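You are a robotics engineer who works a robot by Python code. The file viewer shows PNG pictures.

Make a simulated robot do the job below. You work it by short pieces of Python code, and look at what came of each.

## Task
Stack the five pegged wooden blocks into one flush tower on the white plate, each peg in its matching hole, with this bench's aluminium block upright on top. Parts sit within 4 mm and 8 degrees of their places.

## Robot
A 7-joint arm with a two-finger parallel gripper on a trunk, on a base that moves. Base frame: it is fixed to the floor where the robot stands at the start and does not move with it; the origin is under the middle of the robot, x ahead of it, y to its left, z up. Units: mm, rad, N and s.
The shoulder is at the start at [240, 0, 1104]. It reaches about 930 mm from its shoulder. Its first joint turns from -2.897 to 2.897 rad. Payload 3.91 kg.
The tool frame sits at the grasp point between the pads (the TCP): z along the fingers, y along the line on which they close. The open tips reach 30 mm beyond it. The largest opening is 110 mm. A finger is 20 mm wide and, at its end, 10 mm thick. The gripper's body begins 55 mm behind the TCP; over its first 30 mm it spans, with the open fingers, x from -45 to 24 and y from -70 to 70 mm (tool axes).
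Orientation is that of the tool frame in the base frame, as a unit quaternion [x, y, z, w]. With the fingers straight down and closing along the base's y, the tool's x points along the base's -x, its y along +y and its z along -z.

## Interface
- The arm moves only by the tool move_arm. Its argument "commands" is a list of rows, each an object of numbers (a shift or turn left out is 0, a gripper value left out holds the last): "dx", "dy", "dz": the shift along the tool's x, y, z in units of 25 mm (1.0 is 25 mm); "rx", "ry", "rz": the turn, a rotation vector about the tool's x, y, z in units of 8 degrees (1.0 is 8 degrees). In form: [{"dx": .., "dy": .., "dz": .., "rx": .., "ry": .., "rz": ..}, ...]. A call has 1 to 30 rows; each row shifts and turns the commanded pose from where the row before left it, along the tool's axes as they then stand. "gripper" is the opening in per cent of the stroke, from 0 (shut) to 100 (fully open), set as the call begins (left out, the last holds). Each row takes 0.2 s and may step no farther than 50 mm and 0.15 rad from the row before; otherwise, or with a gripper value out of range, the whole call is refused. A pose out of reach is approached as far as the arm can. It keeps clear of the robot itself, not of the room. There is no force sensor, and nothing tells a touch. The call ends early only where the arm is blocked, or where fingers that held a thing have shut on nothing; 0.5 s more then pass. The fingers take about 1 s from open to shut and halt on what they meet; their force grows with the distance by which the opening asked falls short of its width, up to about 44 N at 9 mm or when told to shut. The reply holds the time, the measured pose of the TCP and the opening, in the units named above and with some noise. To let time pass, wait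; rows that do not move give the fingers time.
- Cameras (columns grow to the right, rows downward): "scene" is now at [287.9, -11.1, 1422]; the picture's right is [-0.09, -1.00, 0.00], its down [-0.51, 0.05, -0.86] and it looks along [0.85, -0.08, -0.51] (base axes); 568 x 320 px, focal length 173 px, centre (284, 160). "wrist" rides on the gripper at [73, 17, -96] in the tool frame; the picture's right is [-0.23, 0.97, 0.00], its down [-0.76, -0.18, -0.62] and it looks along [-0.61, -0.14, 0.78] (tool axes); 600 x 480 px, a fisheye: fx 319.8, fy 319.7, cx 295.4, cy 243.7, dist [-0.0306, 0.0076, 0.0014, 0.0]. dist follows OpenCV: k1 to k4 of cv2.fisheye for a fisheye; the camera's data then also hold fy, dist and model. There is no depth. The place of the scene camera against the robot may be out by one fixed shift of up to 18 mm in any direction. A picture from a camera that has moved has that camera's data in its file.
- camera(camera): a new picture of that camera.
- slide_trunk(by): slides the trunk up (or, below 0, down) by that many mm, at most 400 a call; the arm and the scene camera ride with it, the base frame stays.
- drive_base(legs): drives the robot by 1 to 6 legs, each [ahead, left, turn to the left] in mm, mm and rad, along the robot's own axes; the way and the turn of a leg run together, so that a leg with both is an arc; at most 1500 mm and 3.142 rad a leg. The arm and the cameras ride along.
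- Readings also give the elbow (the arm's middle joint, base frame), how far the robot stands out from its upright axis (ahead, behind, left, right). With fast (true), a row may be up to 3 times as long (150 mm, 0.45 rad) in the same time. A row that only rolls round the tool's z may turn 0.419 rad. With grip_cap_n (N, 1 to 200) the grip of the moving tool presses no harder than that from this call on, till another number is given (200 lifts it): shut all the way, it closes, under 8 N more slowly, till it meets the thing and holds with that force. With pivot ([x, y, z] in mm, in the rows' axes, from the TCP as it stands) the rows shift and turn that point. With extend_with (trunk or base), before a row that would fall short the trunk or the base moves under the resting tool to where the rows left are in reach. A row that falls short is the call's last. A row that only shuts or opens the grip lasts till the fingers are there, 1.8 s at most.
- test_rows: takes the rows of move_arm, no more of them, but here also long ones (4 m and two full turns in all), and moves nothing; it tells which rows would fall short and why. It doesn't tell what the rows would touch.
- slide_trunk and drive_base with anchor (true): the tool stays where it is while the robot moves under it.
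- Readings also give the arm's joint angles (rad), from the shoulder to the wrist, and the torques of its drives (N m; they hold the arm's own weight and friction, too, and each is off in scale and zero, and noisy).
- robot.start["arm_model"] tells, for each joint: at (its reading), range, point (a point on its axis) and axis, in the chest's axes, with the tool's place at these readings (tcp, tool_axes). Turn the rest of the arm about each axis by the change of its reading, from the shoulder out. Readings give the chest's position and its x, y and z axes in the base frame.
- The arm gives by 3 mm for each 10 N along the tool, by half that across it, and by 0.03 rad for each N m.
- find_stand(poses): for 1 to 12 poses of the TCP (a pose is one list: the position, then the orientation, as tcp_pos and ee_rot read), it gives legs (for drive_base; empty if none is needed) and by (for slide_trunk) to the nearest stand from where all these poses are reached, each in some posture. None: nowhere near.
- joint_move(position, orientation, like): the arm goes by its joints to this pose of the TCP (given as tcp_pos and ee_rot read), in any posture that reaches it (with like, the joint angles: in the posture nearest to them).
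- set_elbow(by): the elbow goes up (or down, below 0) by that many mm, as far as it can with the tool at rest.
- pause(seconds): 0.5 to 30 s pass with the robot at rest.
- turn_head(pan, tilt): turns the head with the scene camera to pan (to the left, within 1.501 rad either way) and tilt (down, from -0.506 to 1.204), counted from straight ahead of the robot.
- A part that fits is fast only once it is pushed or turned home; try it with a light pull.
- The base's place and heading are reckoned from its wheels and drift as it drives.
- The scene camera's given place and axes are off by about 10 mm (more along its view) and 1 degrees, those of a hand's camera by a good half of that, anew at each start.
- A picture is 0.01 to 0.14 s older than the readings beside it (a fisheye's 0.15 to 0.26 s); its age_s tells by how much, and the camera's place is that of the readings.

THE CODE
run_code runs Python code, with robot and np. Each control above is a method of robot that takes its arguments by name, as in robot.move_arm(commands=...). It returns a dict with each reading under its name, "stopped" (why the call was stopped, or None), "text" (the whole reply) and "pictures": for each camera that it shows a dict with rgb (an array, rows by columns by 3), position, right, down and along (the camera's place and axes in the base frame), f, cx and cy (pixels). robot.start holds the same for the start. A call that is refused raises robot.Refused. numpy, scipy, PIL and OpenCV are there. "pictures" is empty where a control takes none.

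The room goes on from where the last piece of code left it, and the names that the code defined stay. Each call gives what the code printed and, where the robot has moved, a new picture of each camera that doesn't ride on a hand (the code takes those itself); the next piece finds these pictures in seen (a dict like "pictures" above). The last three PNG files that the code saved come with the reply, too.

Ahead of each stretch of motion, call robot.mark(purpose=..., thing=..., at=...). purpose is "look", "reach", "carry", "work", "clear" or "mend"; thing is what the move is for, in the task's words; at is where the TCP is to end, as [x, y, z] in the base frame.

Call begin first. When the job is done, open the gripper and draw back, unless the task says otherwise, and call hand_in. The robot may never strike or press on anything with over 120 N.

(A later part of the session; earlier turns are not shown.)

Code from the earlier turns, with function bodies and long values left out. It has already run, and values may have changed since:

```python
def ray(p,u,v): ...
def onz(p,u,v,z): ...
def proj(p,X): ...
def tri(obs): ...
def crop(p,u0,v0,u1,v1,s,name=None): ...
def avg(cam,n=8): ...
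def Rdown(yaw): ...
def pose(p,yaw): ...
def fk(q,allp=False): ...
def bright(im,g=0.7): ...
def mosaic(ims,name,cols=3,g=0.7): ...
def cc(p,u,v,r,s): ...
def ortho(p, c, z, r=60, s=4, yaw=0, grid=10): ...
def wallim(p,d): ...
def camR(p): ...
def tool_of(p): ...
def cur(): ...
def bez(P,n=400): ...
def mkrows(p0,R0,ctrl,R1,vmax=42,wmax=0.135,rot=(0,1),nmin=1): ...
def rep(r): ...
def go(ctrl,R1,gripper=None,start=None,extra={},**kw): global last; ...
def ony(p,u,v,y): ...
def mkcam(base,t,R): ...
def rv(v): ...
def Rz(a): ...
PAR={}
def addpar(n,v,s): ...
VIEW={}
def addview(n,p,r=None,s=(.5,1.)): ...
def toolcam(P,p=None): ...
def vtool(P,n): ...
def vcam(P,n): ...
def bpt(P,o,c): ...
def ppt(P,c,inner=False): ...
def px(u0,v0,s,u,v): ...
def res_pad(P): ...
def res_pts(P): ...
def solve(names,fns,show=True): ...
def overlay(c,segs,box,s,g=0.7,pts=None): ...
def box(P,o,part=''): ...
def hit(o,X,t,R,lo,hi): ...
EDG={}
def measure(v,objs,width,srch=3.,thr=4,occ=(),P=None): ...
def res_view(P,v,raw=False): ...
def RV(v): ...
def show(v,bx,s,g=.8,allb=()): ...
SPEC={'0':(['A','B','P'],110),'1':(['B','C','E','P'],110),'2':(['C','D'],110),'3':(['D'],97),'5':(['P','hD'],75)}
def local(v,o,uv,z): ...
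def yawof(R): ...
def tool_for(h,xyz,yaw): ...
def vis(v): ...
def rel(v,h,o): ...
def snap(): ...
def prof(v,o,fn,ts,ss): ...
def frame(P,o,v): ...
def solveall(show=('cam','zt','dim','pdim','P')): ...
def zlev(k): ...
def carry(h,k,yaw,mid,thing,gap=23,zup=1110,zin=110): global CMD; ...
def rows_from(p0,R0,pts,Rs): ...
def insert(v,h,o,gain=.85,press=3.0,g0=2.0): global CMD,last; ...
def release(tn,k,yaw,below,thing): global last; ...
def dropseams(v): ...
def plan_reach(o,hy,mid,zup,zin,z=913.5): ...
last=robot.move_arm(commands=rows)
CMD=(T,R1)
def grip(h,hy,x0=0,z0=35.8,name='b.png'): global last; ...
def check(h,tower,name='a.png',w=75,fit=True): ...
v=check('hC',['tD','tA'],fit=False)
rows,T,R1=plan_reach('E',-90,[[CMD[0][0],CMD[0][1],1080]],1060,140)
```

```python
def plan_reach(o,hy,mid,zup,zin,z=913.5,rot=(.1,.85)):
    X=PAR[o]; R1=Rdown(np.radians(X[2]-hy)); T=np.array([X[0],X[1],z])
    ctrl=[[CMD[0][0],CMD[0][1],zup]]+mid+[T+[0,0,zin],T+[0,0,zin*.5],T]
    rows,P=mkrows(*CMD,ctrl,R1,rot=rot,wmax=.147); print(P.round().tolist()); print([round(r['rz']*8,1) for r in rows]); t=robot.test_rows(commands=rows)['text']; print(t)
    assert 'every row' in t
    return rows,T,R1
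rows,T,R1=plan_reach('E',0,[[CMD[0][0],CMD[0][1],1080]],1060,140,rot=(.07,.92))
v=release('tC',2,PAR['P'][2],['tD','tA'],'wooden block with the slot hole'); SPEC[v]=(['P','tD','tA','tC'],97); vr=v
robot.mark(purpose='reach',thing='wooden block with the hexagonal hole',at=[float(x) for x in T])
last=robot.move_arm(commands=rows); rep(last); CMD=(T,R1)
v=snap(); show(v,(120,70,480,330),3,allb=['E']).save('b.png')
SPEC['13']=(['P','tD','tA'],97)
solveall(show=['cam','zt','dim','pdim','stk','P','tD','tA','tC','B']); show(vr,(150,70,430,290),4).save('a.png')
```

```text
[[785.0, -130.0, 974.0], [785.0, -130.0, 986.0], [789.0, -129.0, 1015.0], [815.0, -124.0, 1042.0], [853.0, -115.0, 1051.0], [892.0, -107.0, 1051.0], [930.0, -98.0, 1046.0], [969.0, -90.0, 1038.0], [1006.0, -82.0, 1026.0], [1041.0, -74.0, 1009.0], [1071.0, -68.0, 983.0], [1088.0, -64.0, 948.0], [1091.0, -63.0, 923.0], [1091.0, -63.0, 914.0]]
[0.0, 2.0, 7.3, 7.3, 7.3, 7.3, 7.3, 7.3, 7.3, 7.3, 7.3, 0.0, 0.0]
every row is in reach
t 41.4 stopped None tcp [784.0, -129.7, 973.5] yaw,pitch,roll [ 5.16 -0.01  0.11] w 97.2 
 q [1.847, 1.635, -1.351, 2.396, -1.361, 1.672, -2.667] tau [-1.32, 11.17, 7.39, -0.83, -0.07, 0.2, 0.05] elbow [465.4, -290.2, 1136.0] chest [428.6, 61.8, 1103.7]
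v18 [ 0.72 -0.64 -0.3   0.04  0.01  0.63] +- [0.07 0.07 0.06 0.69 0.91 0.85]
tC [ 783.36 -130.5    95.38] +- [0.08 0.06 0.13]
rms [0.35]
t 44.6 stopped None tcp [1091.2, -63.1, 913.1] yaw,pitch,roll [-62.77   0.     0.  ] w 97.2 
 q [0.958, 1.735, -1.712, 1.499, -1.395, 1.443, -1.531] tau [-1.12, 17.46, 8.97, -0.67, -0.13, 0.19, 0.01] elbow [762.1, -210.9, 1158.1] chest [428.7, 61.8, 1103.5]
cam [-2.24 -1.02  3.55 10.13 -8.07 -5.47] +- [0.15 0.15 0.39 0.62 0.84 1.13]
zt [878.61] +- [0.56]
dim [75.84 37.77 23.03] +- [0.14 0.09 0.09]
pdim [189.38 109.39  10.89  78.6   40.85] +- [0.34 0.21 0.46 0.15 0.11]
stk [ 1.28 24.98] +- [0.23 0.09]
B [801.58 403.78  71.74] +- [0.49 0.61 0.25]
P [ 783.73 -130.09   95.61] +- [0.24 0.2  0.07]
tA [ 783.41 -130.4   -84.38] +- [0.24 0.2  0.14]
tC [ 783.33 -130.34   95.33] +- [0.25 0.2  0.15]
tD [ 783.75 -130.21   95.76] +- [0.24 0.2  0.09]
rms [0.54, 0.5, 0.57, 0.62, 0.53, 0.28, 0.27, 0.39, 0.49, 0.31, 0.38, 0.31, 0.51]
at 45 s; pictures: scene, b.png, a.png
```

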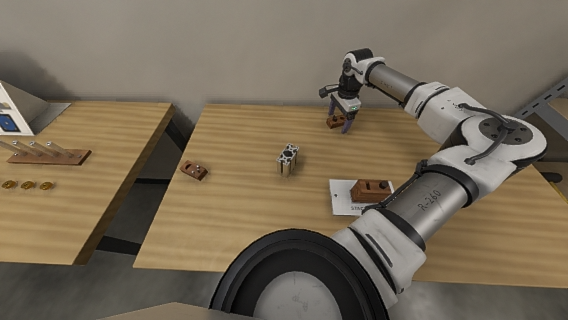

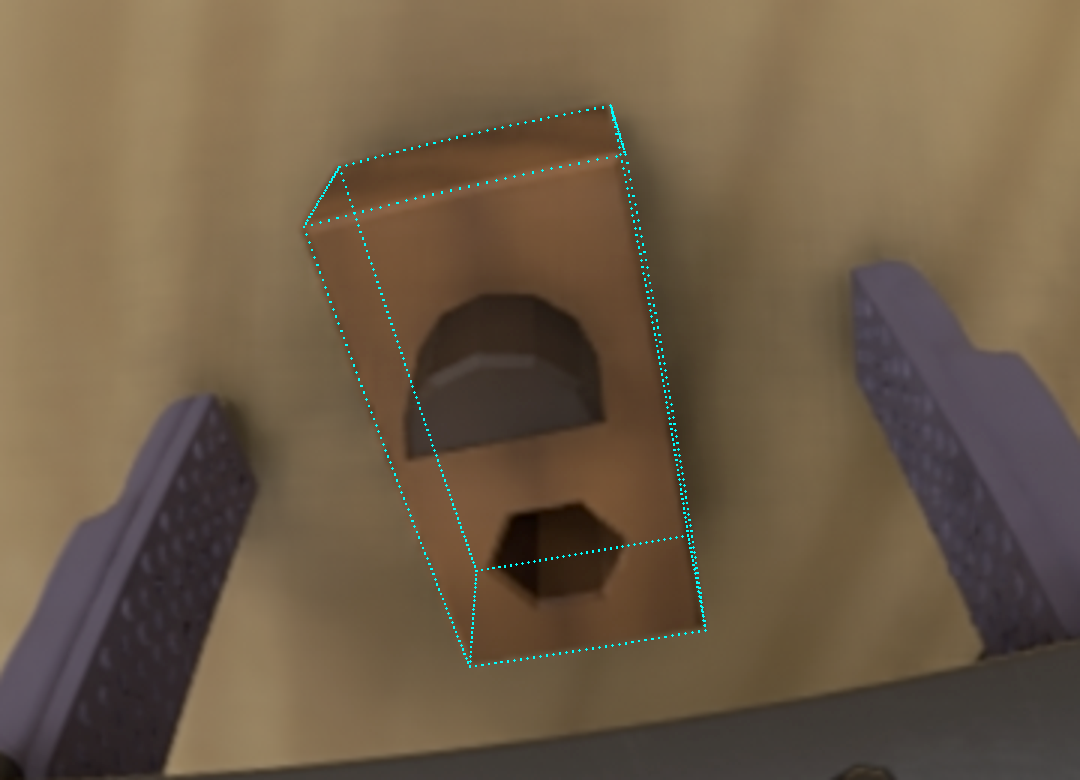

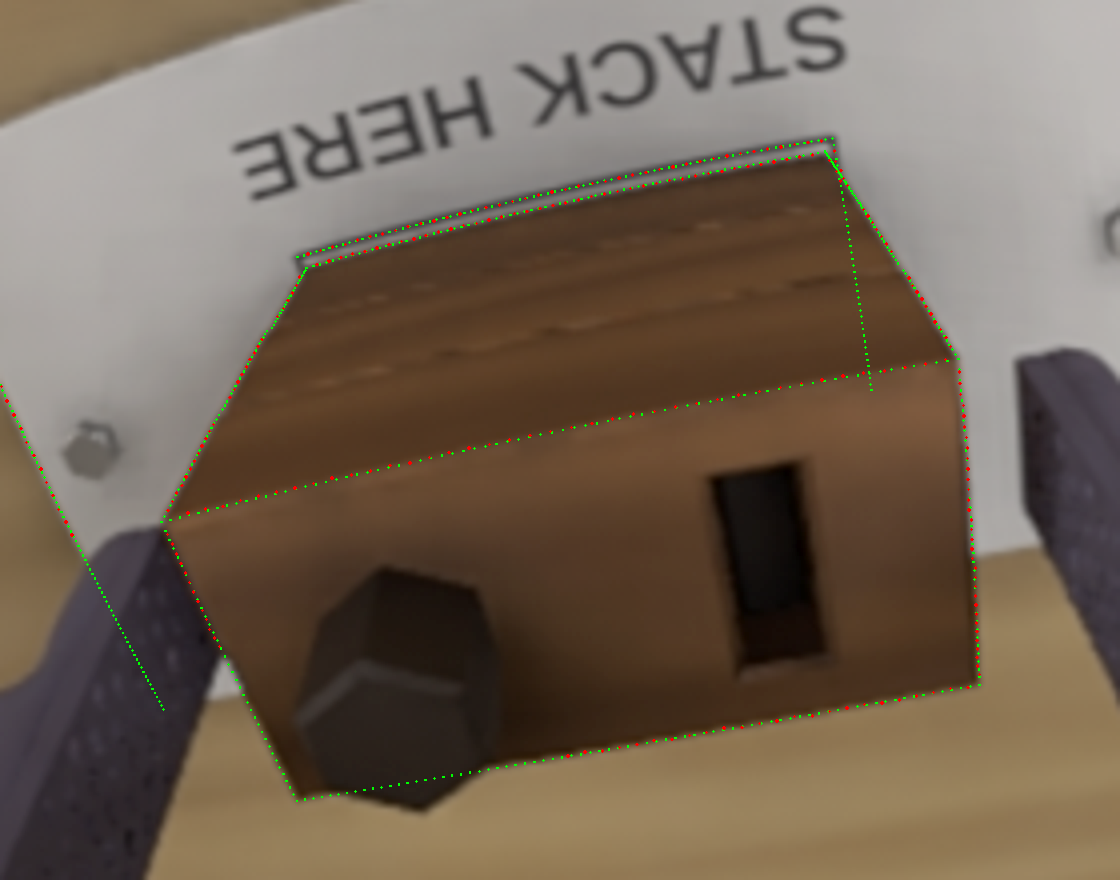

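```python
SPEC[v]=(['E'],97); measure(v,*SPEC[v],srch=2.5,thr=7)
solveall(show=['cam','zt','dim','E','v'+v])
def grip(h,hy,x0=0,z0=35.8,name='b.png',w=75):
    global last
    last=robot.move_arm(commands=[{}],gripper=0); rep(last); assert w-5<last['width']<w+3
    v=snap(); addpar(h,[x0,-.2,z0,0,0,hy],[3,.3,3,.5,.5,2])
    for sr in (5,2,1.5):
        measure(v,[h],w,srch=sr); solve([h],[RV(v)],show=sr==1.5)
    show(v,(170,90,420,310),4).save(name); return v
vg=grip('hE',0,0,34.6,w=37)
carry('hE',3,PAR['P'][2]-180,[],'wooden block with the hexagonal hole',zup=1090,zin=85)
v=check('hE',['tD','tA','tC'],w=37)
show(v,(150,20,430,310),4).save('a.png')
```

```text
cam [-2.23 -1.    3.56 10.22 -8.17 -5.43] +- [0.14 0.15 0.39 0.6  0.8  1.09]
zt [878.57] +- [0.5]
dim [75.84 37.77 23.02] +- [0.12 0.07 0.08]
E [1090.9   -63.19  -62.49] +- [0.39 0.29 0.11]
v19 [ 0.17 -0.03  0.25 -0.38  0.05 -0.11] +- [0.37 0.31 0.27 0.97 0.98 0.99]
rms [0.56, 0.5, 0.57, 0.62, 0.53, 0.28, 0.27, 0.39, 0.49, 0.31, 0.38, 0.31, 0.51, 0.82]
t 46.9 stopped None tcp [1091.2, -63.1, 913.1] yaw,pitch,roll [-62.77   0.06   0.1 ] w 36.7 
 q [0.958, 1.735, -1.712, 1.499, -1.395, 1.443, -1.531] tau [-1.48, 17.2, 8.81, -1.11, -0.04, 0.23, 0.05] elbow [762.1, -210.9, 1158.1] chest [428.8, 61.8, 1103.5]
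hE [ 0.14 -0.12 34.31 -0.5  -0.04  0.27] +- [0.08 0.09 0.13 0.26 0.19 0.1 ]
rms [0.82]
[[1091.0, -63.0, 914.0], [1091.0, -63.0, 926.0], [1085.0, -64.0, 953.0], [1069.0, -68.0, 987.0], [1045.0, -73.0, 1016.0], [1014.0, -80.0, 1038.0], [980.0, -87.0, 1054.0], [944.0, -95.0, 1065.0], [907.0, -103.0, 1071.0], [870.0, -111.0, 1072.0], [833.0, -119.0, 1067.0], [799.0, -127.0, 1052.0], [785.0, -130.0, 1032.0], [784.0, -130.0, 1023.0]]
every row is in reach
t 50.2 stopped None tcp [782.7, -130.0, 1022.5] yaw,pitch,roll [-84.73   0.33  -0.15] w 36.7 
 q [1.885, 1.822, -1.265, 2.351, -1.175, 1.604, -1.154] tau [-1.16, 10.36, 7.33, -2.9, -0.04, 0.28, 0.01] elbow [454.0, -277.2, 1201.8] chest [429.3, 62.3, 1103.4]
v21 [ 1.24  1.43 -0.16  0.66 -1.11  0.16] +- [0.12 0.12 0.21 0.89 0.87 0.82]
hE [ 0.25 -0.29 34.18 -0.03  0.13 -0.01] +- [0.07 0.09 0.12 0.22 0.18 0.09]
rms [0.35]
held vs tC : ahead,left,gap [ 1.13  1.65 24.18] yaw -0.04 tilt [ 0.08 -0.37]
vis-cmd [ 0.79  1.27 -0.91] [ 0.24  0.1  -0.03]
at 50 s; pictures: scene, b.png, a.png
```

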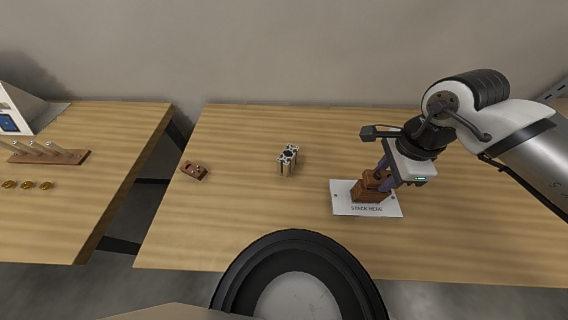

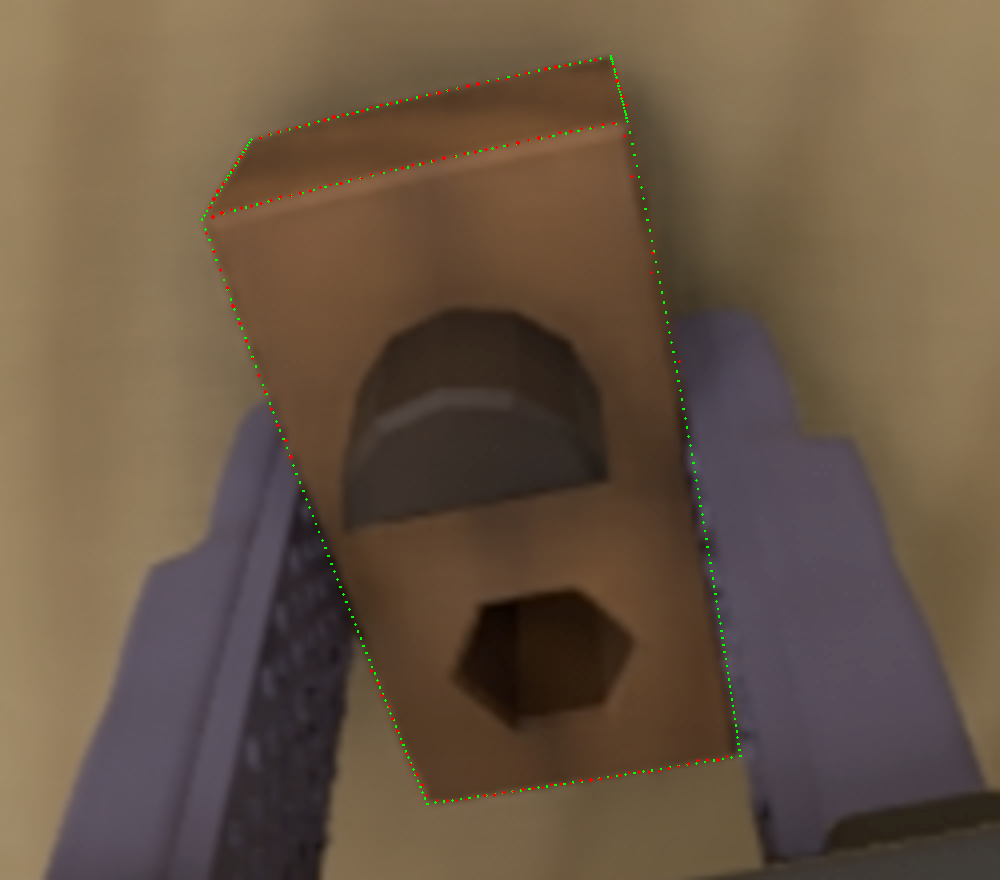

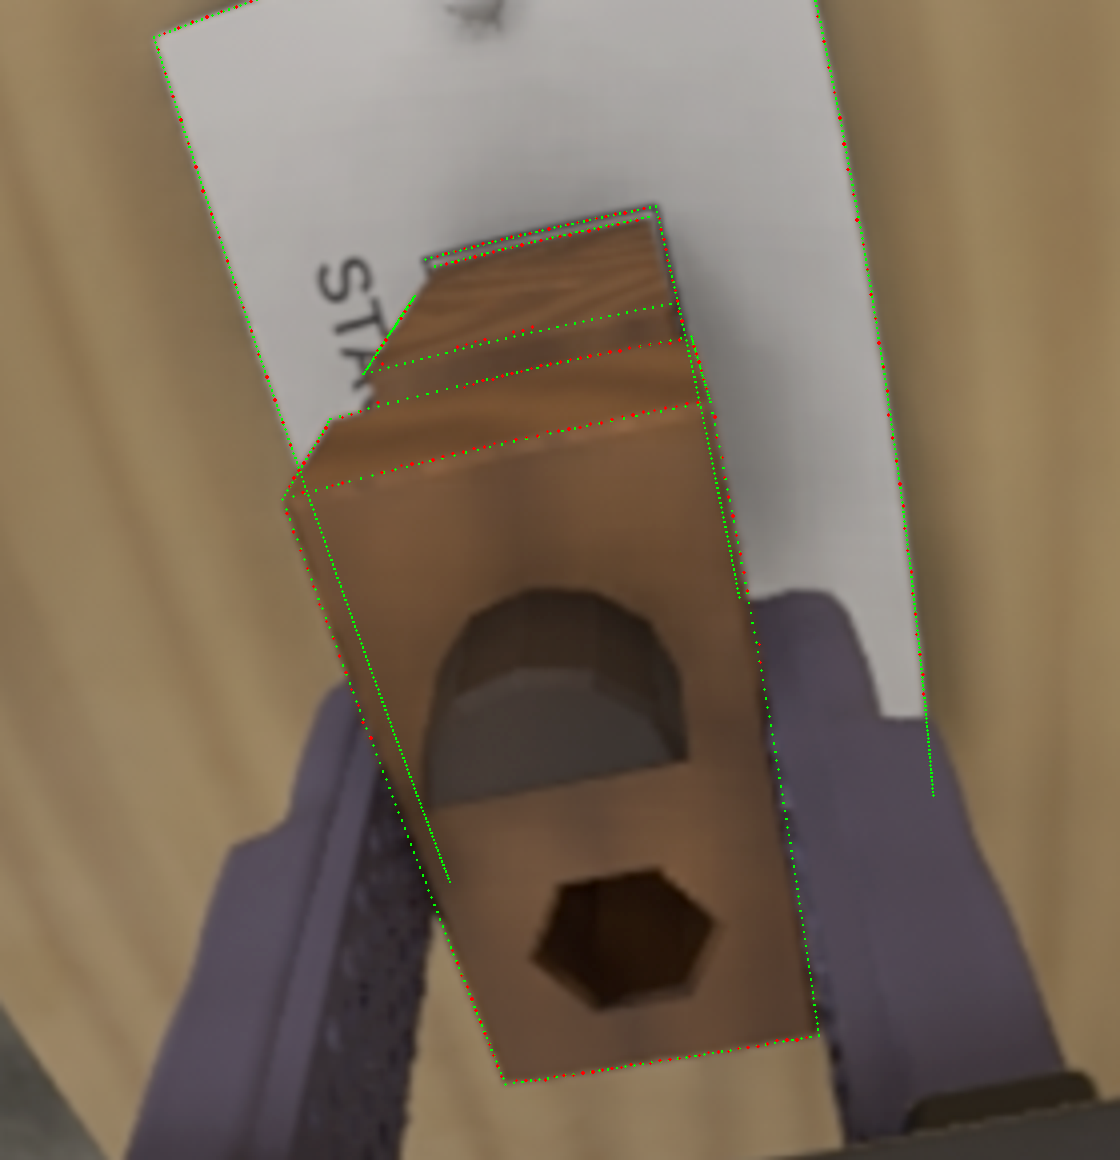

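```python
for k in VIEW:
    V=VIEW[k]; tc=tool_of(V['p'])[0]; print(k,'cam-read',tc-np.array(V['r']['tcp_pos']),'fit-cam',vis(k)[0]-tc,'fit-read',vis(k)[0]-np.array(V['r']['tcp_pos']))
solveall(show=['cam','zt','dim','pdim','stk','P','tD','tA','tC','hE','v'+v]); rel(v,'hE','tC')
for e,x in zip(EDG[v],res_view(PAR,v,True)): print(e['o'],e['part'],e['ia'],e['ib'],len(x),round(np.median(x),2))
show(v,(215,60,345,160),10).save('a.png')
```

```text
0 cam-read [ 0.1   0.46 -0.3 ] fit-cam [3.98 2.63 0.14] fit-read [ 4.08  3.09 -0.16]
1 cam-read [ 0.87 -0.26 -0.09] fit-cam [-1.    0.54  0.21] fit-read [-0.13  0.28  0.12]
2 cam-read [ 0.12 -1.02  0.96] fit-cam [ 0.23  0.88 -0.88] fit-read [ 0.34 -0.15  0.07]
3 cam-read [-0.83  0.42  0.14] fit-cam [ 0.05 -0.89 -0.31] fit-read [-0.78 -0.46 -0.17]
4 cam-read [-0.81  0.45  0.06] fit-cam [ 0.4  -0.23 -0.03] fit-read [-0.4   0.23  0.03]
5 cam-read [-0.32  1.56  0.71] fit-cam [ 0.89 -0.61 -0.51] fit-read [0.56 0.95 0.2 ]
6 cam-read [ 0.91 -0.19 -1.55] fit-cam [-0.87  0.33  0.73] fit-read [ 0.04  0.14 -0.82]
7 cam-read [0.16 0.49 0.16] fit-cam [ 0.04 -0.2  -0.31] fit-read [ 0.2   0.29 -0.15]
8 cam-read [ 0.37 -0.21  0.39] fit-cam [-0.68 -0.01  0.54] fit-read [-0.32 -0.22  0.94]
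9 cam-read [-0.36  0.58 -0.8 ] fit-cam [ 0.7  -0.8   1.67] fit-read [ 0.34 -0.22  0.87]
10 cam-read [-0.09  1.05 -2.04] fit-cam [ 0.05 -0.53  1.02] fit-read [-0.05  0.53 -1.02]
11 cam-read [ 0.83  0.12 -0.57] fit-cam [-0.68  0.42 -0.09] fit-read [ 0.16  0.54 -0.65]
12 cam-read [ 0.92 -0.1  -0.63] fit-cam [-0.7  -0.1   0.64] fit-read [ 0.22 -0.2   0.01]
13 cam-read [ 0.53  0.8  -1.11] fit-cam [ 0.18 -0.46  0.58] fit-read [ 0.71  0.33 -0.53]
14 cam-read [ 0.5   0.2  -0.08] fit-cam [-0.25 -0.1   0.04] fit-read [ 0.25  0.1  -0.04]
15 cam-read [ 1.02  0.17 -0.42] fit-cam [-0.51 -0.09  0.21] fit-read [ 0.51  0.09 -0.21]
16 cam-read [-0.48 -0.84 -0.13] fit-cam [-0.05  0.01  0.56] fit-read [-0.53 -0.83  0.43]
17 cam-read [ 1.26 -0.21 -1.19] fit-cam [-0.75  0.3   1.65] fit-read [0.51 0.09 0.46]
18 cam-read [ 0.39  0.21 -0.55] fit-cam [ 0.42 -0.59  0.05] fit-read [ 0.81 -0.38 -0.5 ]
19 cam-read [-0.09  0.25 -1.05] fit-cam [ 0.21 -0.15  0.78] fit-read [ 0.12  0.1  -0.27]
20 cam-read [-0.07  0.29 -1.07] fit-cam [ 0.04 -0.14  0.54] fit-read [-0.04  0.14 -0.54]
21 cam-read [ 1.39 -0.73 -0.43] fit-cam [0.54 1.79 0.06] fit-read [ 1.94  1.06 -0.38]
cam [-2.16 -1.07  3.35  9.75 -7.44 -5.71] +- [0.14 0.14 0.38 0.55 0.76 1.07]
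zt [878.7] +- [0.49]
dim [75.81 37.78 22.99] +- [0.12 0.07 0.08]
pdim [189.31 109.3   11.03  78.57  40.8 ] +- [0.29 0.18 0.38 0.13 0.09]
stk [ 1.3  24.96] +- [0.19 0.08]
P [ 783.42 -130.15   95.62] +- [0.2  0.18 0.07]
hE [ 0.41 -0.27 34.   -0.06  0.13  0.02] +- [0.17 0.11 0.42 0.22 0.2  0.11]
tA [ 783.19 -130.49  -84.42] +- [0.2  0.18 0.14]
tC [ 783.1  -130.42   95.35] +- [0.2  0.19 0.14]
tD [ 783.49 -130.31   95.77] +- [0.2  0.18 0.09]
v21 [ 0.97  1.08 -0.21  0.63 -0.77  0.08] +- [0.23 0.24 0.28 0.92 0.93 0.85]
rms [0.62, 0.5, 0.57, 0.62, 0.52, 0.28, 0.27, 0.39, 0.49, 0.32, 0.38, 0.31, 0.52, 0.82, 0.33]
held vs tC : ahead,left,gap [ 1.06  1.58 24.13] yaw -0.03 tilt [ 0.07 -0.37]
P  [0 0 1] [1 0 1] 33 -0.09
P  [0 1 1] [1 1 1] 18 -0.01
P  [1 0 1] [1 1 1] 20 0.11
P line [0 0 1] [1 0 1] 11 0.03
P line [1 0 1] [1 1 1] 23 0.0
tD  [1 0 0] [1 1 0] 21 -0.2
tA  [0 0 0] [0 0 1] 3 -0.16
tC  [1 0 1] [1 1 1] 8 0.98
tC  [1 1 0] [1 1 1] 4 -0.01
hE  [0 0 1] [1 0 1] 26 0.09
hE  [0 1 1] [1 1 1] 12 -0.08
hE  [0 0 0] [0 1 0] 27 -0.01
hE  [0 0 1] [0 1 1] 34 -0.32
hE  [1 0 1] [1 1 1] 31 -0.01
hE  [0 0 0] [0 0 1] 9 -0.01
hE  [0 1 0] [0 1 1] 6 0.01
at 50 s; pictures: a.png
```

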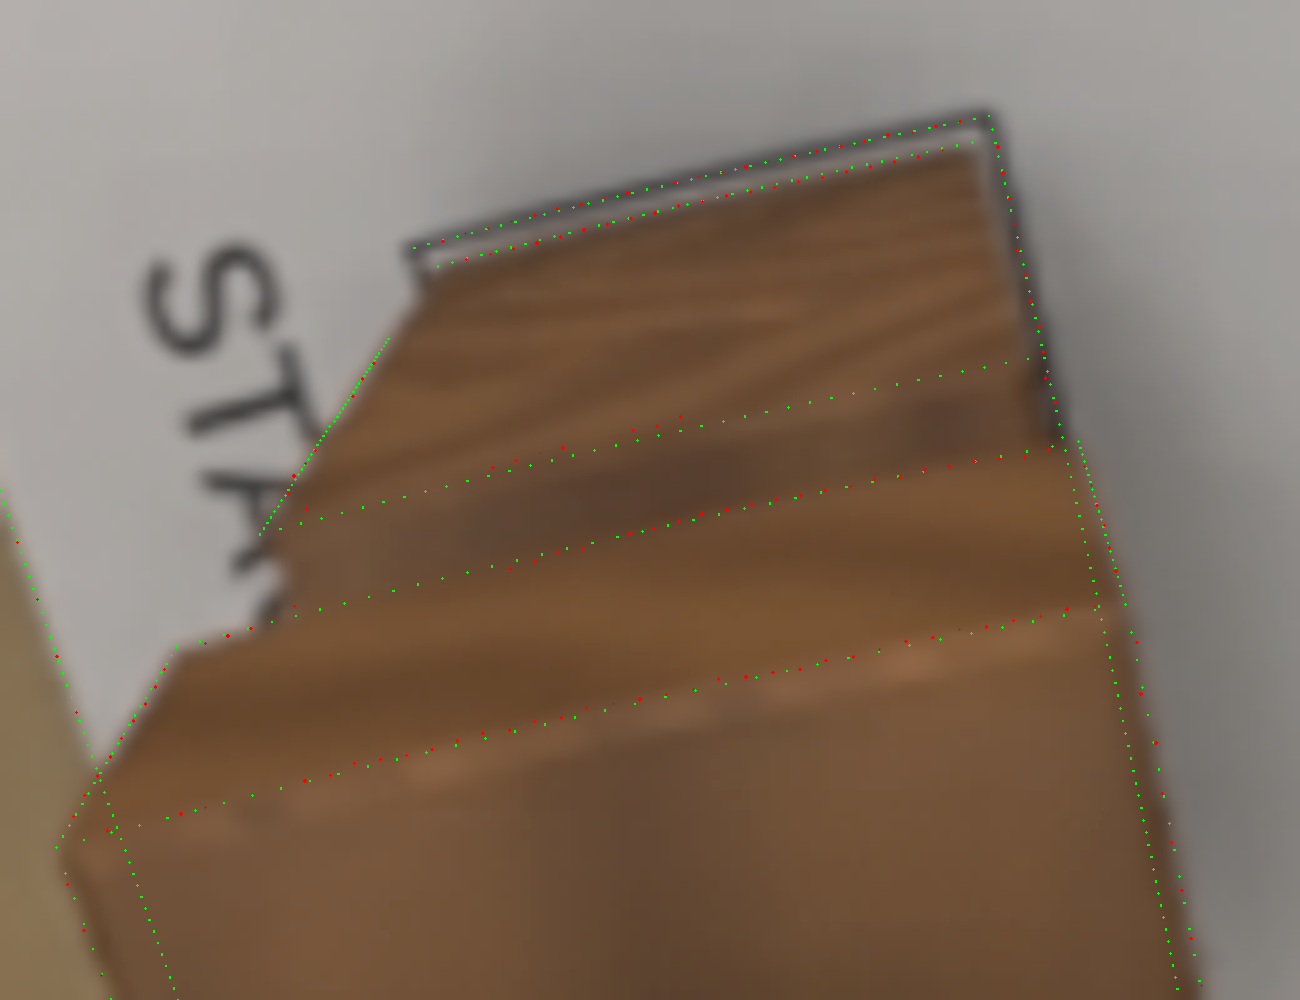

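```python
insert(v,'hE','tC',gain=.8)
v=check('hE',['tD','tA','tC'],w=37,fit=False)
show(v,(150,20,430,310),4).save('a.png')
```

```text
held vs tC : ahead,left,gap [ 1.06  1.58 24.13] yaw -0.03 tilt [ 0.07 -0.37]
t 51.5 stopped None tcp [782.8, -132.0, 998.6] yaw,pitch,roll [-84.73   0.25  -0.07] w 36.7 
 q [1.885, 1.796, -1.325, 2.374, -1.236, 1.574, -1.147] tau [-1.33, 10.82, 6.15, -1.48, -0.01, 0.06, 0.08] elbow [452.5, -278.9, 1193.7] chest [429.2, 62.3, 1103.5]
v22 [ 0.65  0.89  2.05  0.46 -0.47 -0.26] +- [0.11 0.11 0.19 0.91 0.88 0.81]
rms [0.59]
held vs tC : ahead,left,gap [-0.   -0.06  3.41] yaw 0.05 tilt [-0.04 -0.32]
vis-cmd [0.28 0.57 3.44] [0.18 0.01 0.02]
at 52 s; pictures: scene, a.png
```

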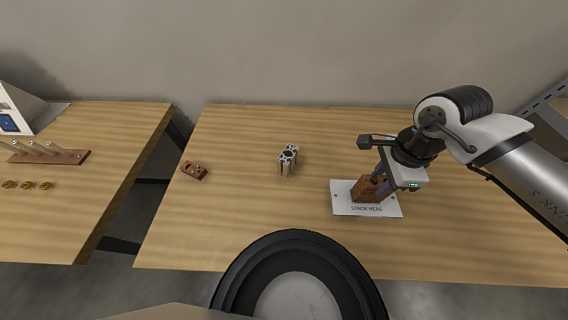

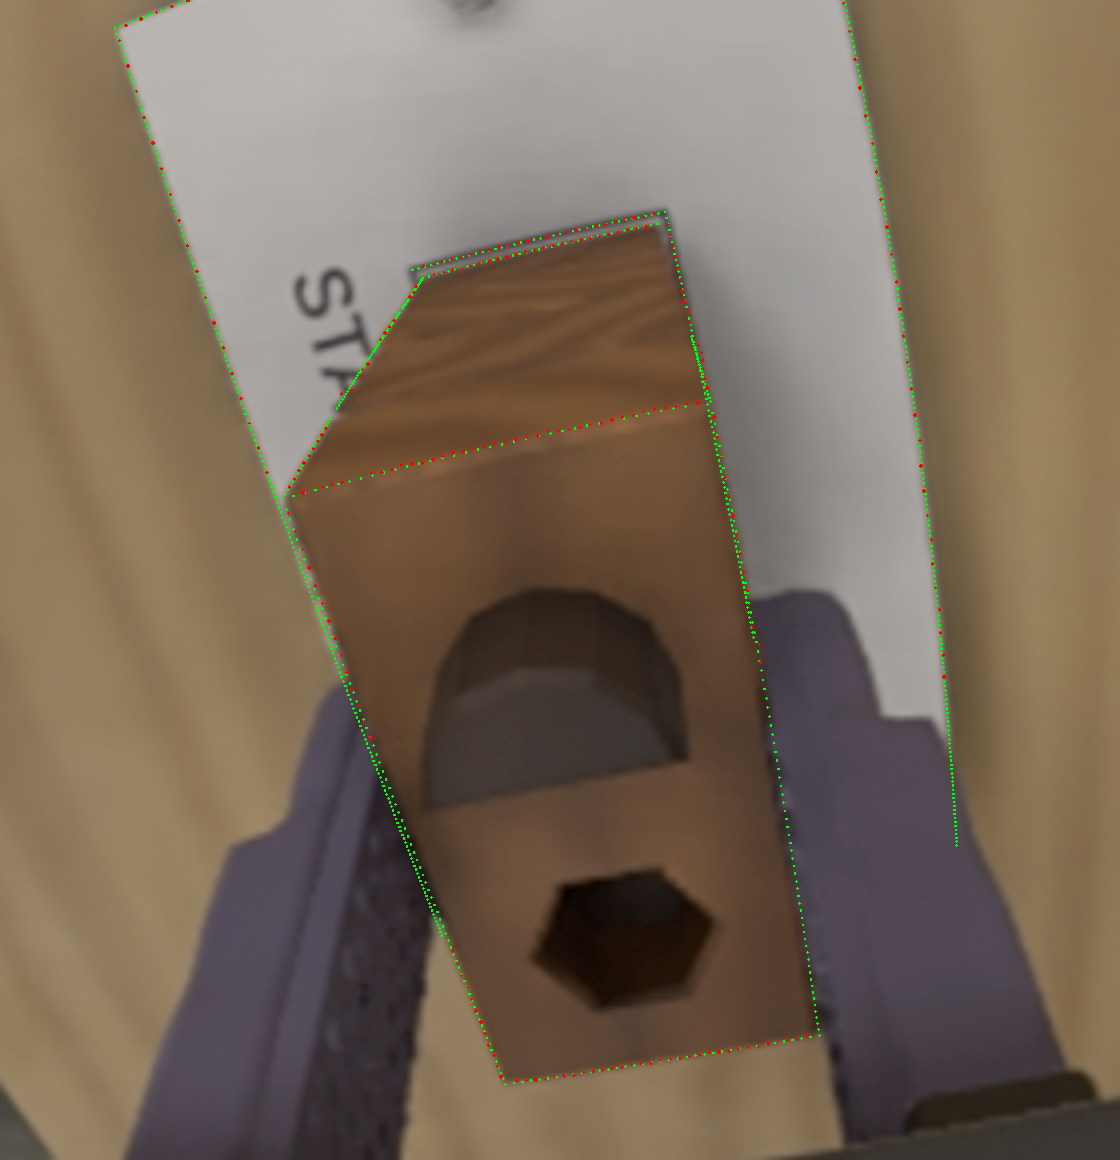

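```python
rows,T,R1=plan_reach('B',90,[[CMD[0][0],CMD[0][1],1090],[850,140,1080]],1080,150,rot=(.1,.88))
v=release('tE',3,PAR['P'][2]-180,['tD','tA','tC'],'wooden block with the hexagonal hole'); SPEC[v]=(['P','tD','tA','tC','tE'],97); vr=v
show(vr,(150,20,430,310),3).save('a.png')
robot.mark(purpose='reach',thing='wooden block with the half-round hole',at=[float(x) for x in T])
last=robot.move_arm(commands=rows); rep(last); CMD=(T,R1)
v=snap(); show(v,(120,70,480,330),4,allb=['B']).save('b.png')
```

```text
[[783.0, -132.0, 998.0], [783.0, -131.0, 1011.0], [784.0, -126.0, 1040.0], [790.0, -93.0, 1063.0], [796.0, -53.0, 1071.0], [800.0, -12.0, 1073.0], [804.0, 29.0, 1073.0], [807.0, 70.0, 1072.0], [809.0, 112.0, 1069.0], [811.0, 153.0, 1064.0], [811.0, 194.0, 1059.0], [811.0, 234.0, 1051.0], [811.0, 274.0, 1042.0], [809.0, 314.0, 1029.0], [807.0, 351.0, 1012.0], [804.0, 383.0, 986.0], [802.0, 401.0, 950.0], [801.0, 404.0, 923.0], [801.0, 404.0, 914.0]]
[0.0, 0.0, -2.4, -5.3, -5.3, -5.3, -5.3, -5.3, -5.3, -5.3, -5.3, -5.3, -5.3, -5.3, -5.2, 0.0, 0.0, 0.0]
every row is in reach
t 52.7 stopped None tcp [783.1, -131.8, 996.7] yaw,pitch,roll [-84.65   0.08  -0.08] w 96.5 
 q [1.887, 1.794, -1.33, 2.379, -1.243, 1.571, -1.147] tau [-1.62, 10.73, 7.19, -2.32, -0.03, 0.23, 0.05] elbow [454.8, -280.0, 1193.8] chest [429.3, 62.3, 1103.4]
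v23 [ 0.73  0.94  0.5  -1.4  -1.23 -0.28] +- [0.1  0.09 0.08 0.81 0.84 0.71]
tE [ 783.31 -130.55  -84.75] +- [0.1  0.1  0.08]
rms [0.53]
t 56.7 stopped None tcp [802.2, 405.3, 914.4] yaw,pitch,roll [-18.3    0.21  -0.15] w 96.5 
 q [0.112, 1.778, -1.66, 2.033, -1.417, 1.4, -0.927] tau [-1.09, 13.5, 8.7, -0.61, -0.12, 0.11, 0.11] elbow [882.9, 58.3, 1176.4] chest [430.0, 61.3, 1104.2]
at 57 s; pictures: scene, a.png, b.png
```

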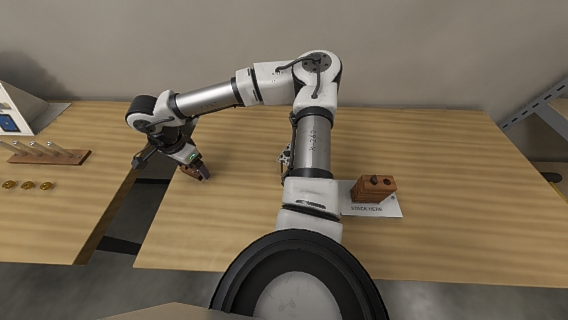

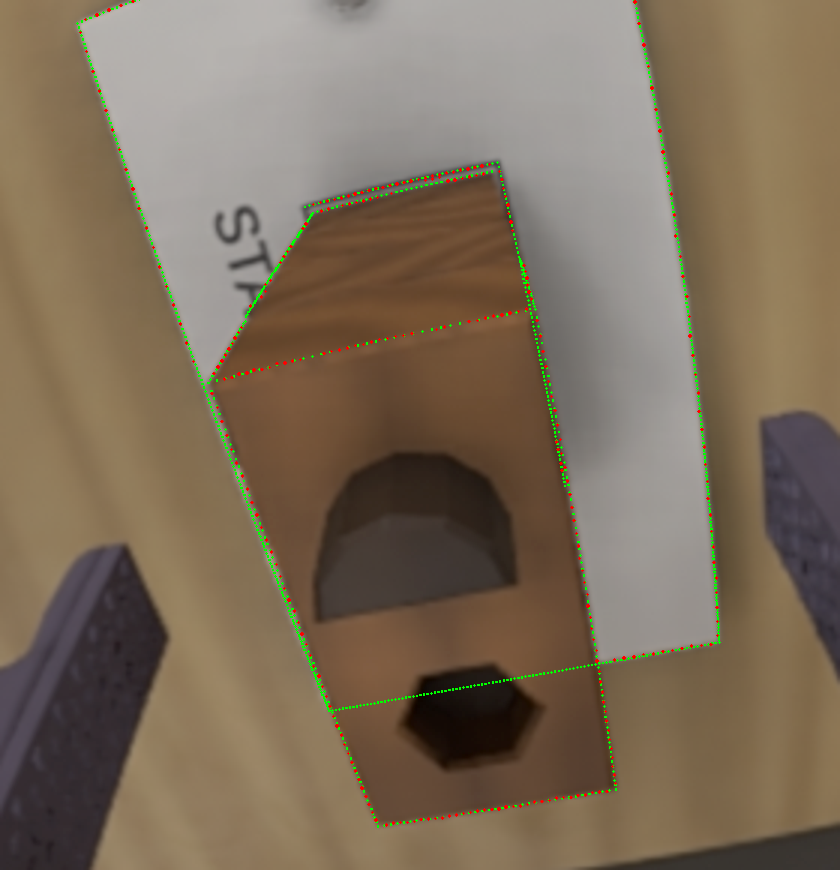

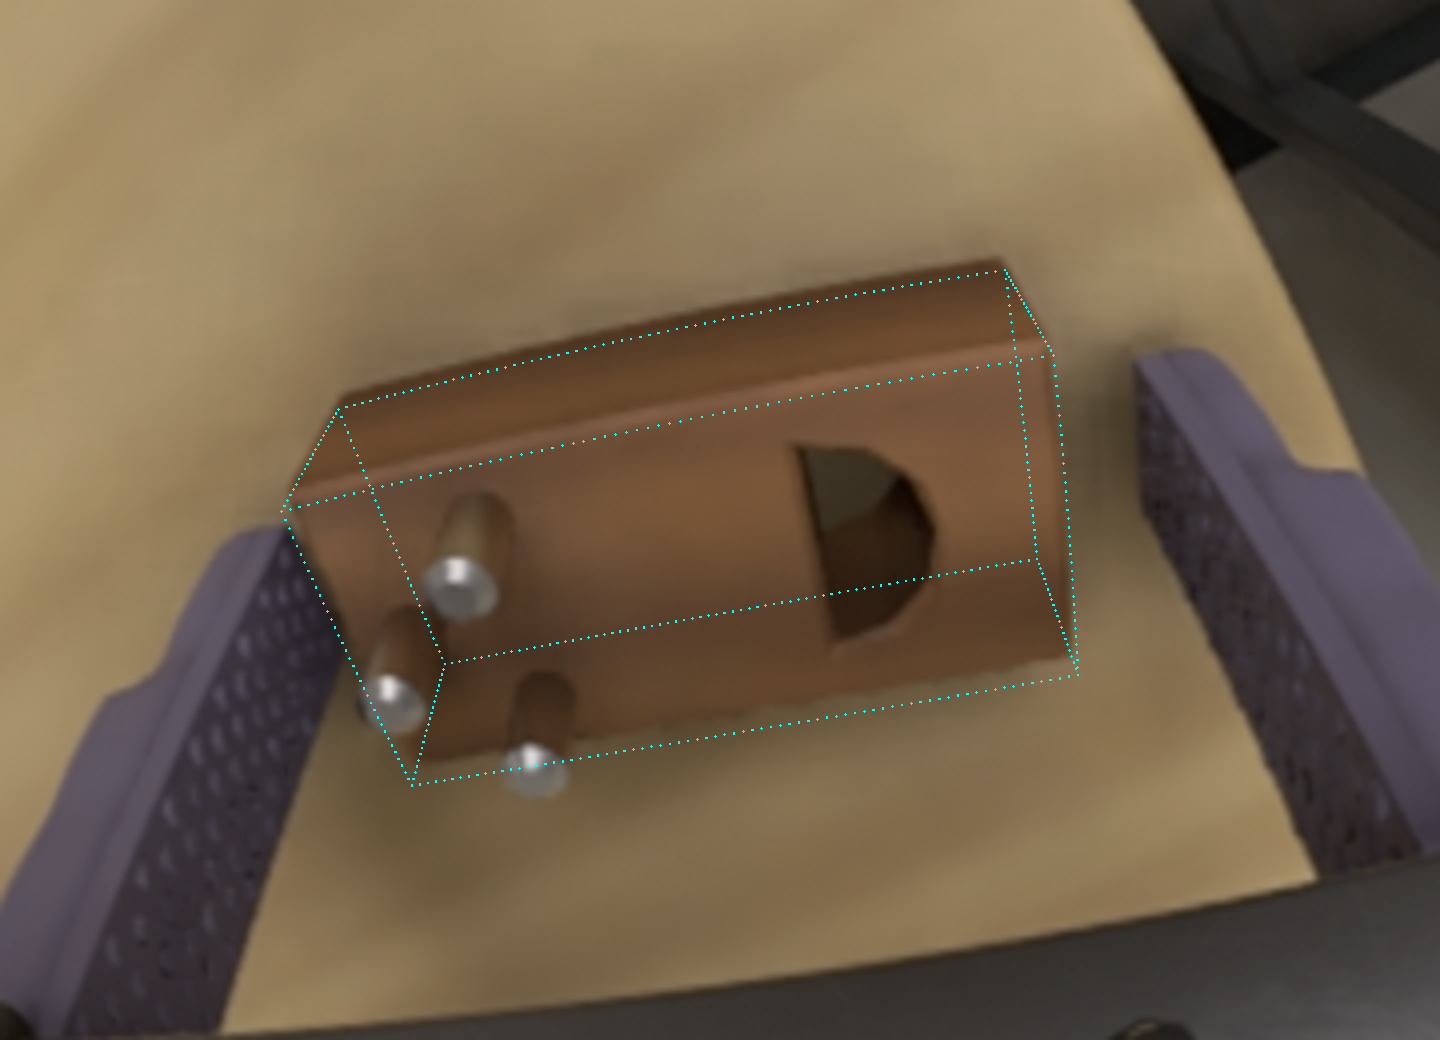

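```python
vB=v; SPEC[v]=(['B'],97)
for sr in (5,2):
    measure(v,*SPEC[v],srch=sr,thr=7); solve(['B','v'+v],[RV(v)],show=False)
solveall(show=['cam','zt','dim','stk','P','tC','tE','B'])
vg=grip('hB',90,1.3,35.6)
carry('hB',4,PAR['P'][2],[[840,140,1120]],'wooden block with the half-round hole',zup=1090,zin=75)
v=check('hB',['tD','tA','tC','tE'])
```

```text
cam [-2.04 -1.15  3.27  9.42 -7.67 -6.46] +- [0.14 0.13 0.38 0.52 0.67 0.96]
zt [878.37] +- [0.46]
dim [75.81 37.78 23.  ] +- [0.1  0.06 0.07]
stk [ 1.26 24.94] +- [0.16 0.06]
B [800.71 404.06  71.79] +- [0.35 0.37 0.13]
P [ 783.26 -130.2    95.66] +- [0.18 0.17 0.06]
tC [ 782.97 -130.53   95.37] +- [0.19 0.17 0.14]
tE [ 783.15 -130.66  -84.7 ] +- [0.2  0.21 0.1 ]
rms [0.76, 0.5, 0.56, 0.62, 0.52, 0.28, 0.27, 0.39, 0.5, 0.32, 0.38, 0.31, 0.53, 0.82, 0.33, 0.52, 0.75]
t 58.1 stopped None tcp [801.6, 405.3, 915.9] yaw,pitch,roll [-18.3    0.23  -0.04] w 74.8 
 q [0.112, 1.78, -1.658, 2.033, -1.414, 1.4, -0.927] tau [-1.55, 13.52, 8.39, -0.78, -0.04, 0.25, 0.05] elbow [885.0, 56.6, 1176.3] chest [430.0, 61.3, 1104.2]
hB [ 1.38 -0.32 36.08 -0.24 -0.22 90.02] +- [0.1  0.07 0.15 0.23 0.32 0.15]
rms [0.33]
[[801.0, 404.0, 914.0], [801.0, 403.0, 926.0], [802.0, 398.0, 955.0], [804.0, 380.0, 991.0], [806.0, 352.0, 1020.0], [809.0, 319.0, 1043.0], [810.0, 283.0, 1061.0], [811.0, 245.0, 1074.0], [812.0, 206.0, 1084.0], [811.0, 166.0, 1092.0], [810.0, 126.0, 1098.0], [808.0, 86.0, 1101.0], [806.0, 46.0, 1103.0], [803.0, 6.0, 1102.0], [798.0, -34.0, 1099.0], [794.0, -74.0, 1092.0], [788.0, -111.0, 1078.0], [785.0, -128.0, 1059.0], [785.0, -130.0, 1050.0]]
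every row is in reach
t 62.1 stopped None tcp [783.4, -130.1, 1050.1] yaw,pitch,roll [ 5.73 -0.02  0.34] w 74.8 
 q [1.834, 1.73, -1.155, 2.318, -1.161, 1.756, -2.688] tau [-1.48, 11.13, 7.32, -2.4, -0.02, 0.23, 0.07] elbow [468.0, -287.5, 1172.0] chest [429.2, 63.2, 1103.5]
v26 [-0.32  0.57  1.29  0.35 -0.02 -0.15] +- [0.11 0.07 0.15 0.58 0.79 0.87]
hB [ 1.19 -0.36 36.48 -0.24 -0.25 90.02] +- [0.09 0.07 0.14 0.24 0.32 0.14]
rms [0.41]
held vs tE : ahead,left,gap [-0.46  1.67 25.87] yaw 0.53 tilt [-0.19 -0.62]
vis-cmd [-0.92  0.97  1.33] [0.35 0.03 0.16]
at 62 s; pictures: scene, b.png, a.png
```

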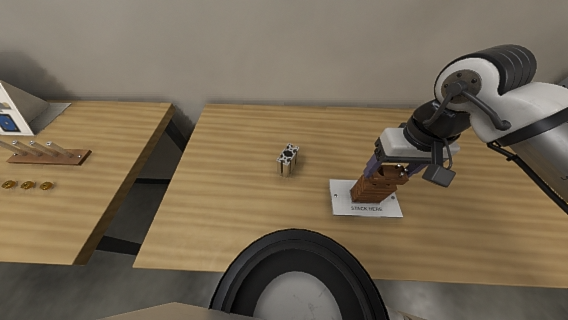

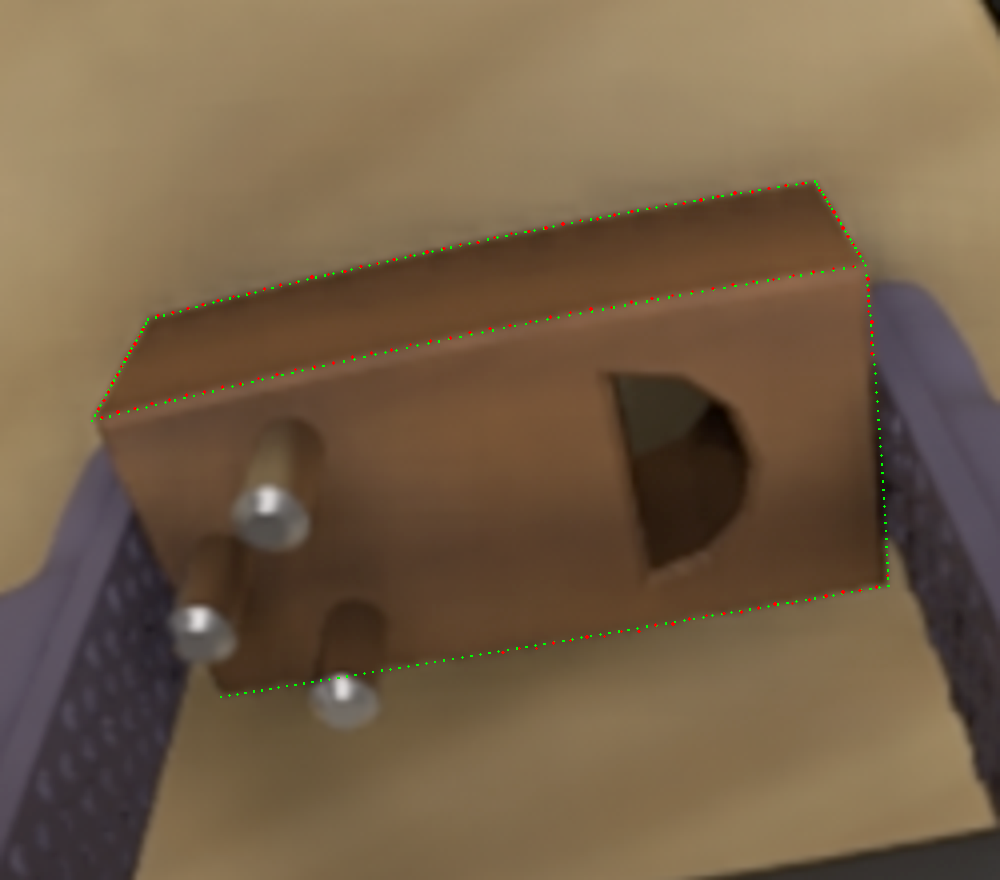

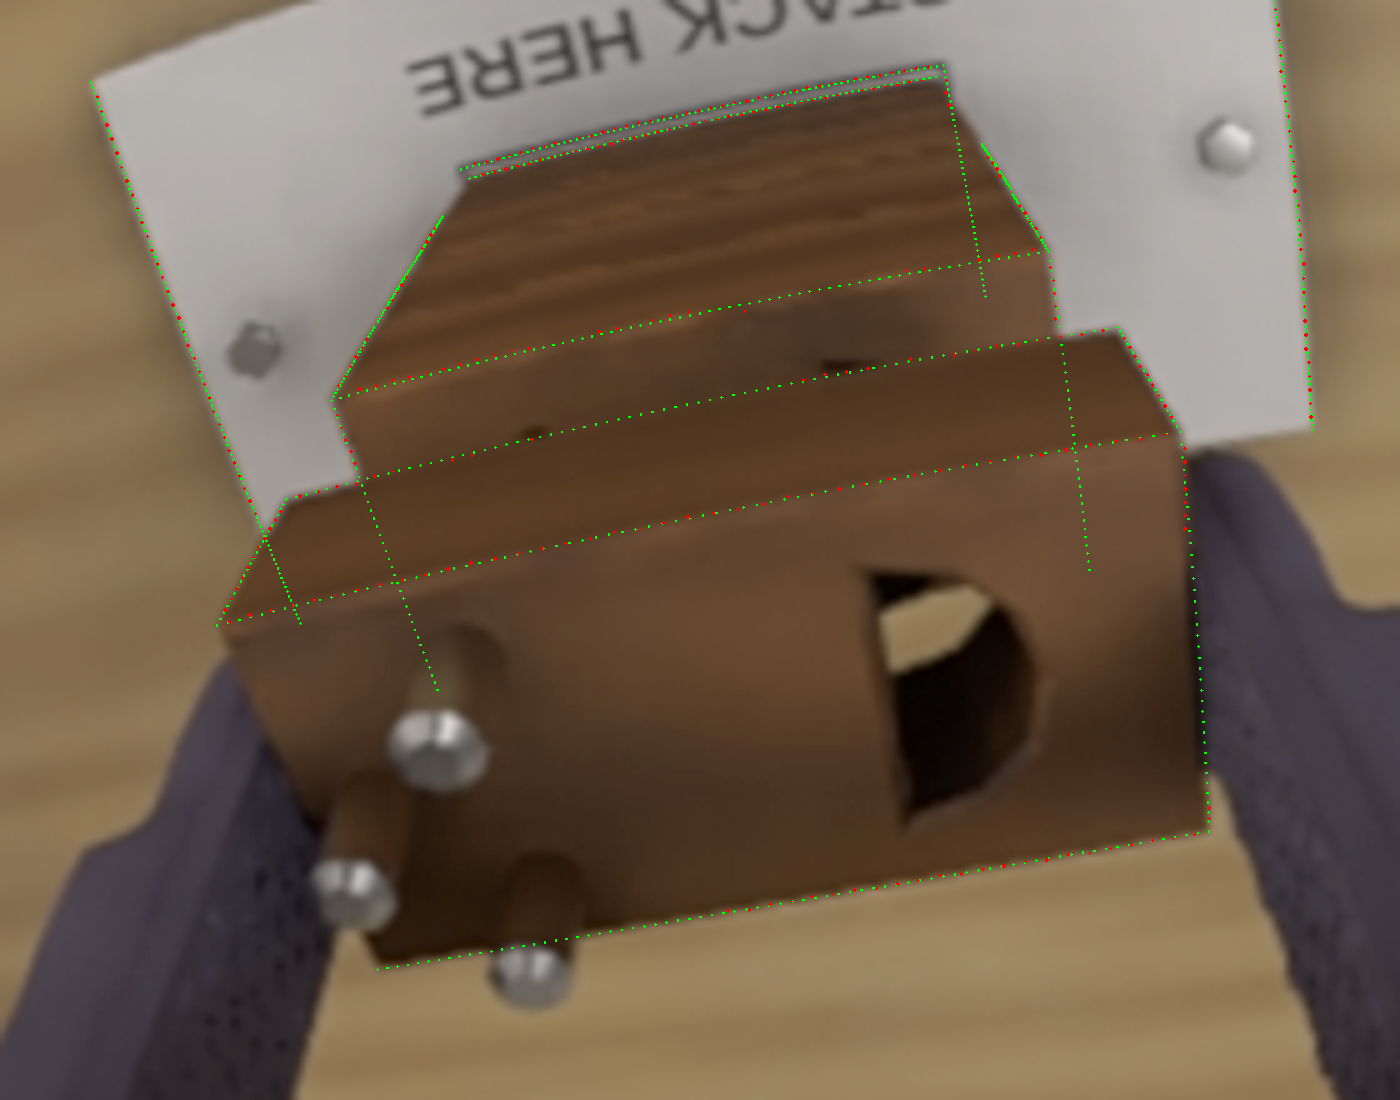

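```python
SPEC[vg]=(['hB'],75)
solveall(show=['stk','P','tC','tE','hB'])
insert(v,'hB','tE',gain=.8,press=3.5)
v=check('hB',['tD','tA','tC','tE'],fit=False)
```

```text
stk [ 1.24 24.91] +- [0.15 0.06]
P [ 783.26 -130.21   95.67] +- [0.18 0.17 0.06]
hB [ 1.29 -0.32 36.25 -0.22 -0.27 89.99] +- [0.15 0.09 0.4  0.19 0.26 0.12]
tC [ 783.08 -130.54   95.45] +- [0.18 0.17 0.13]
tE [ 783.12 -130.69  -84.71] +- [0.18 0.17 0.1 ]
rms [0.72, 0.5, 0.57, 0.62, 0.51, 0.28, 0.27, 0.4, 0.51, 0.32, 0.38, 0.32, 0.53, 0.82, 0.33, 0.51, 0.75, 0.41, 0.38]
held vs tE : ahead,left,gap [-0.5   1.7  26.08] yaw 0.51 tilt [-0.23 -0.6 ]
t 63.6 stopped None tcp [784.4, -129.5, 1027.1] yaw,pitch,roll [ 5.04  0.01 -0.11] w 74.8 
 q [1.834, 1.7, -1.213, 2.342, -1.223, 1.73, -2.676] tau [-1.78, 9.37, 3.29, -0.81, 0.05, 0.27, 0.0] elbow [467.8, -291.1, 1168.2] chest [429.8, 63.2, 1104.1]
v27 [-0.59 -0.24  0.01 -1.5  -0.85 -0.48] +- [0.09 0.07 0.15 0.58 0.77 0.82]
rms [0.49]
held vs tE : ahead,left,gap [ 0.27 -0.18  2.16] yaw -0.12 tilt [-0.32 -0.16]
vis-cmd [-0.52  0.71  4.84] [-0.08 -0.07 -0.06]
at 64 s; pictures: scene, a.png
```

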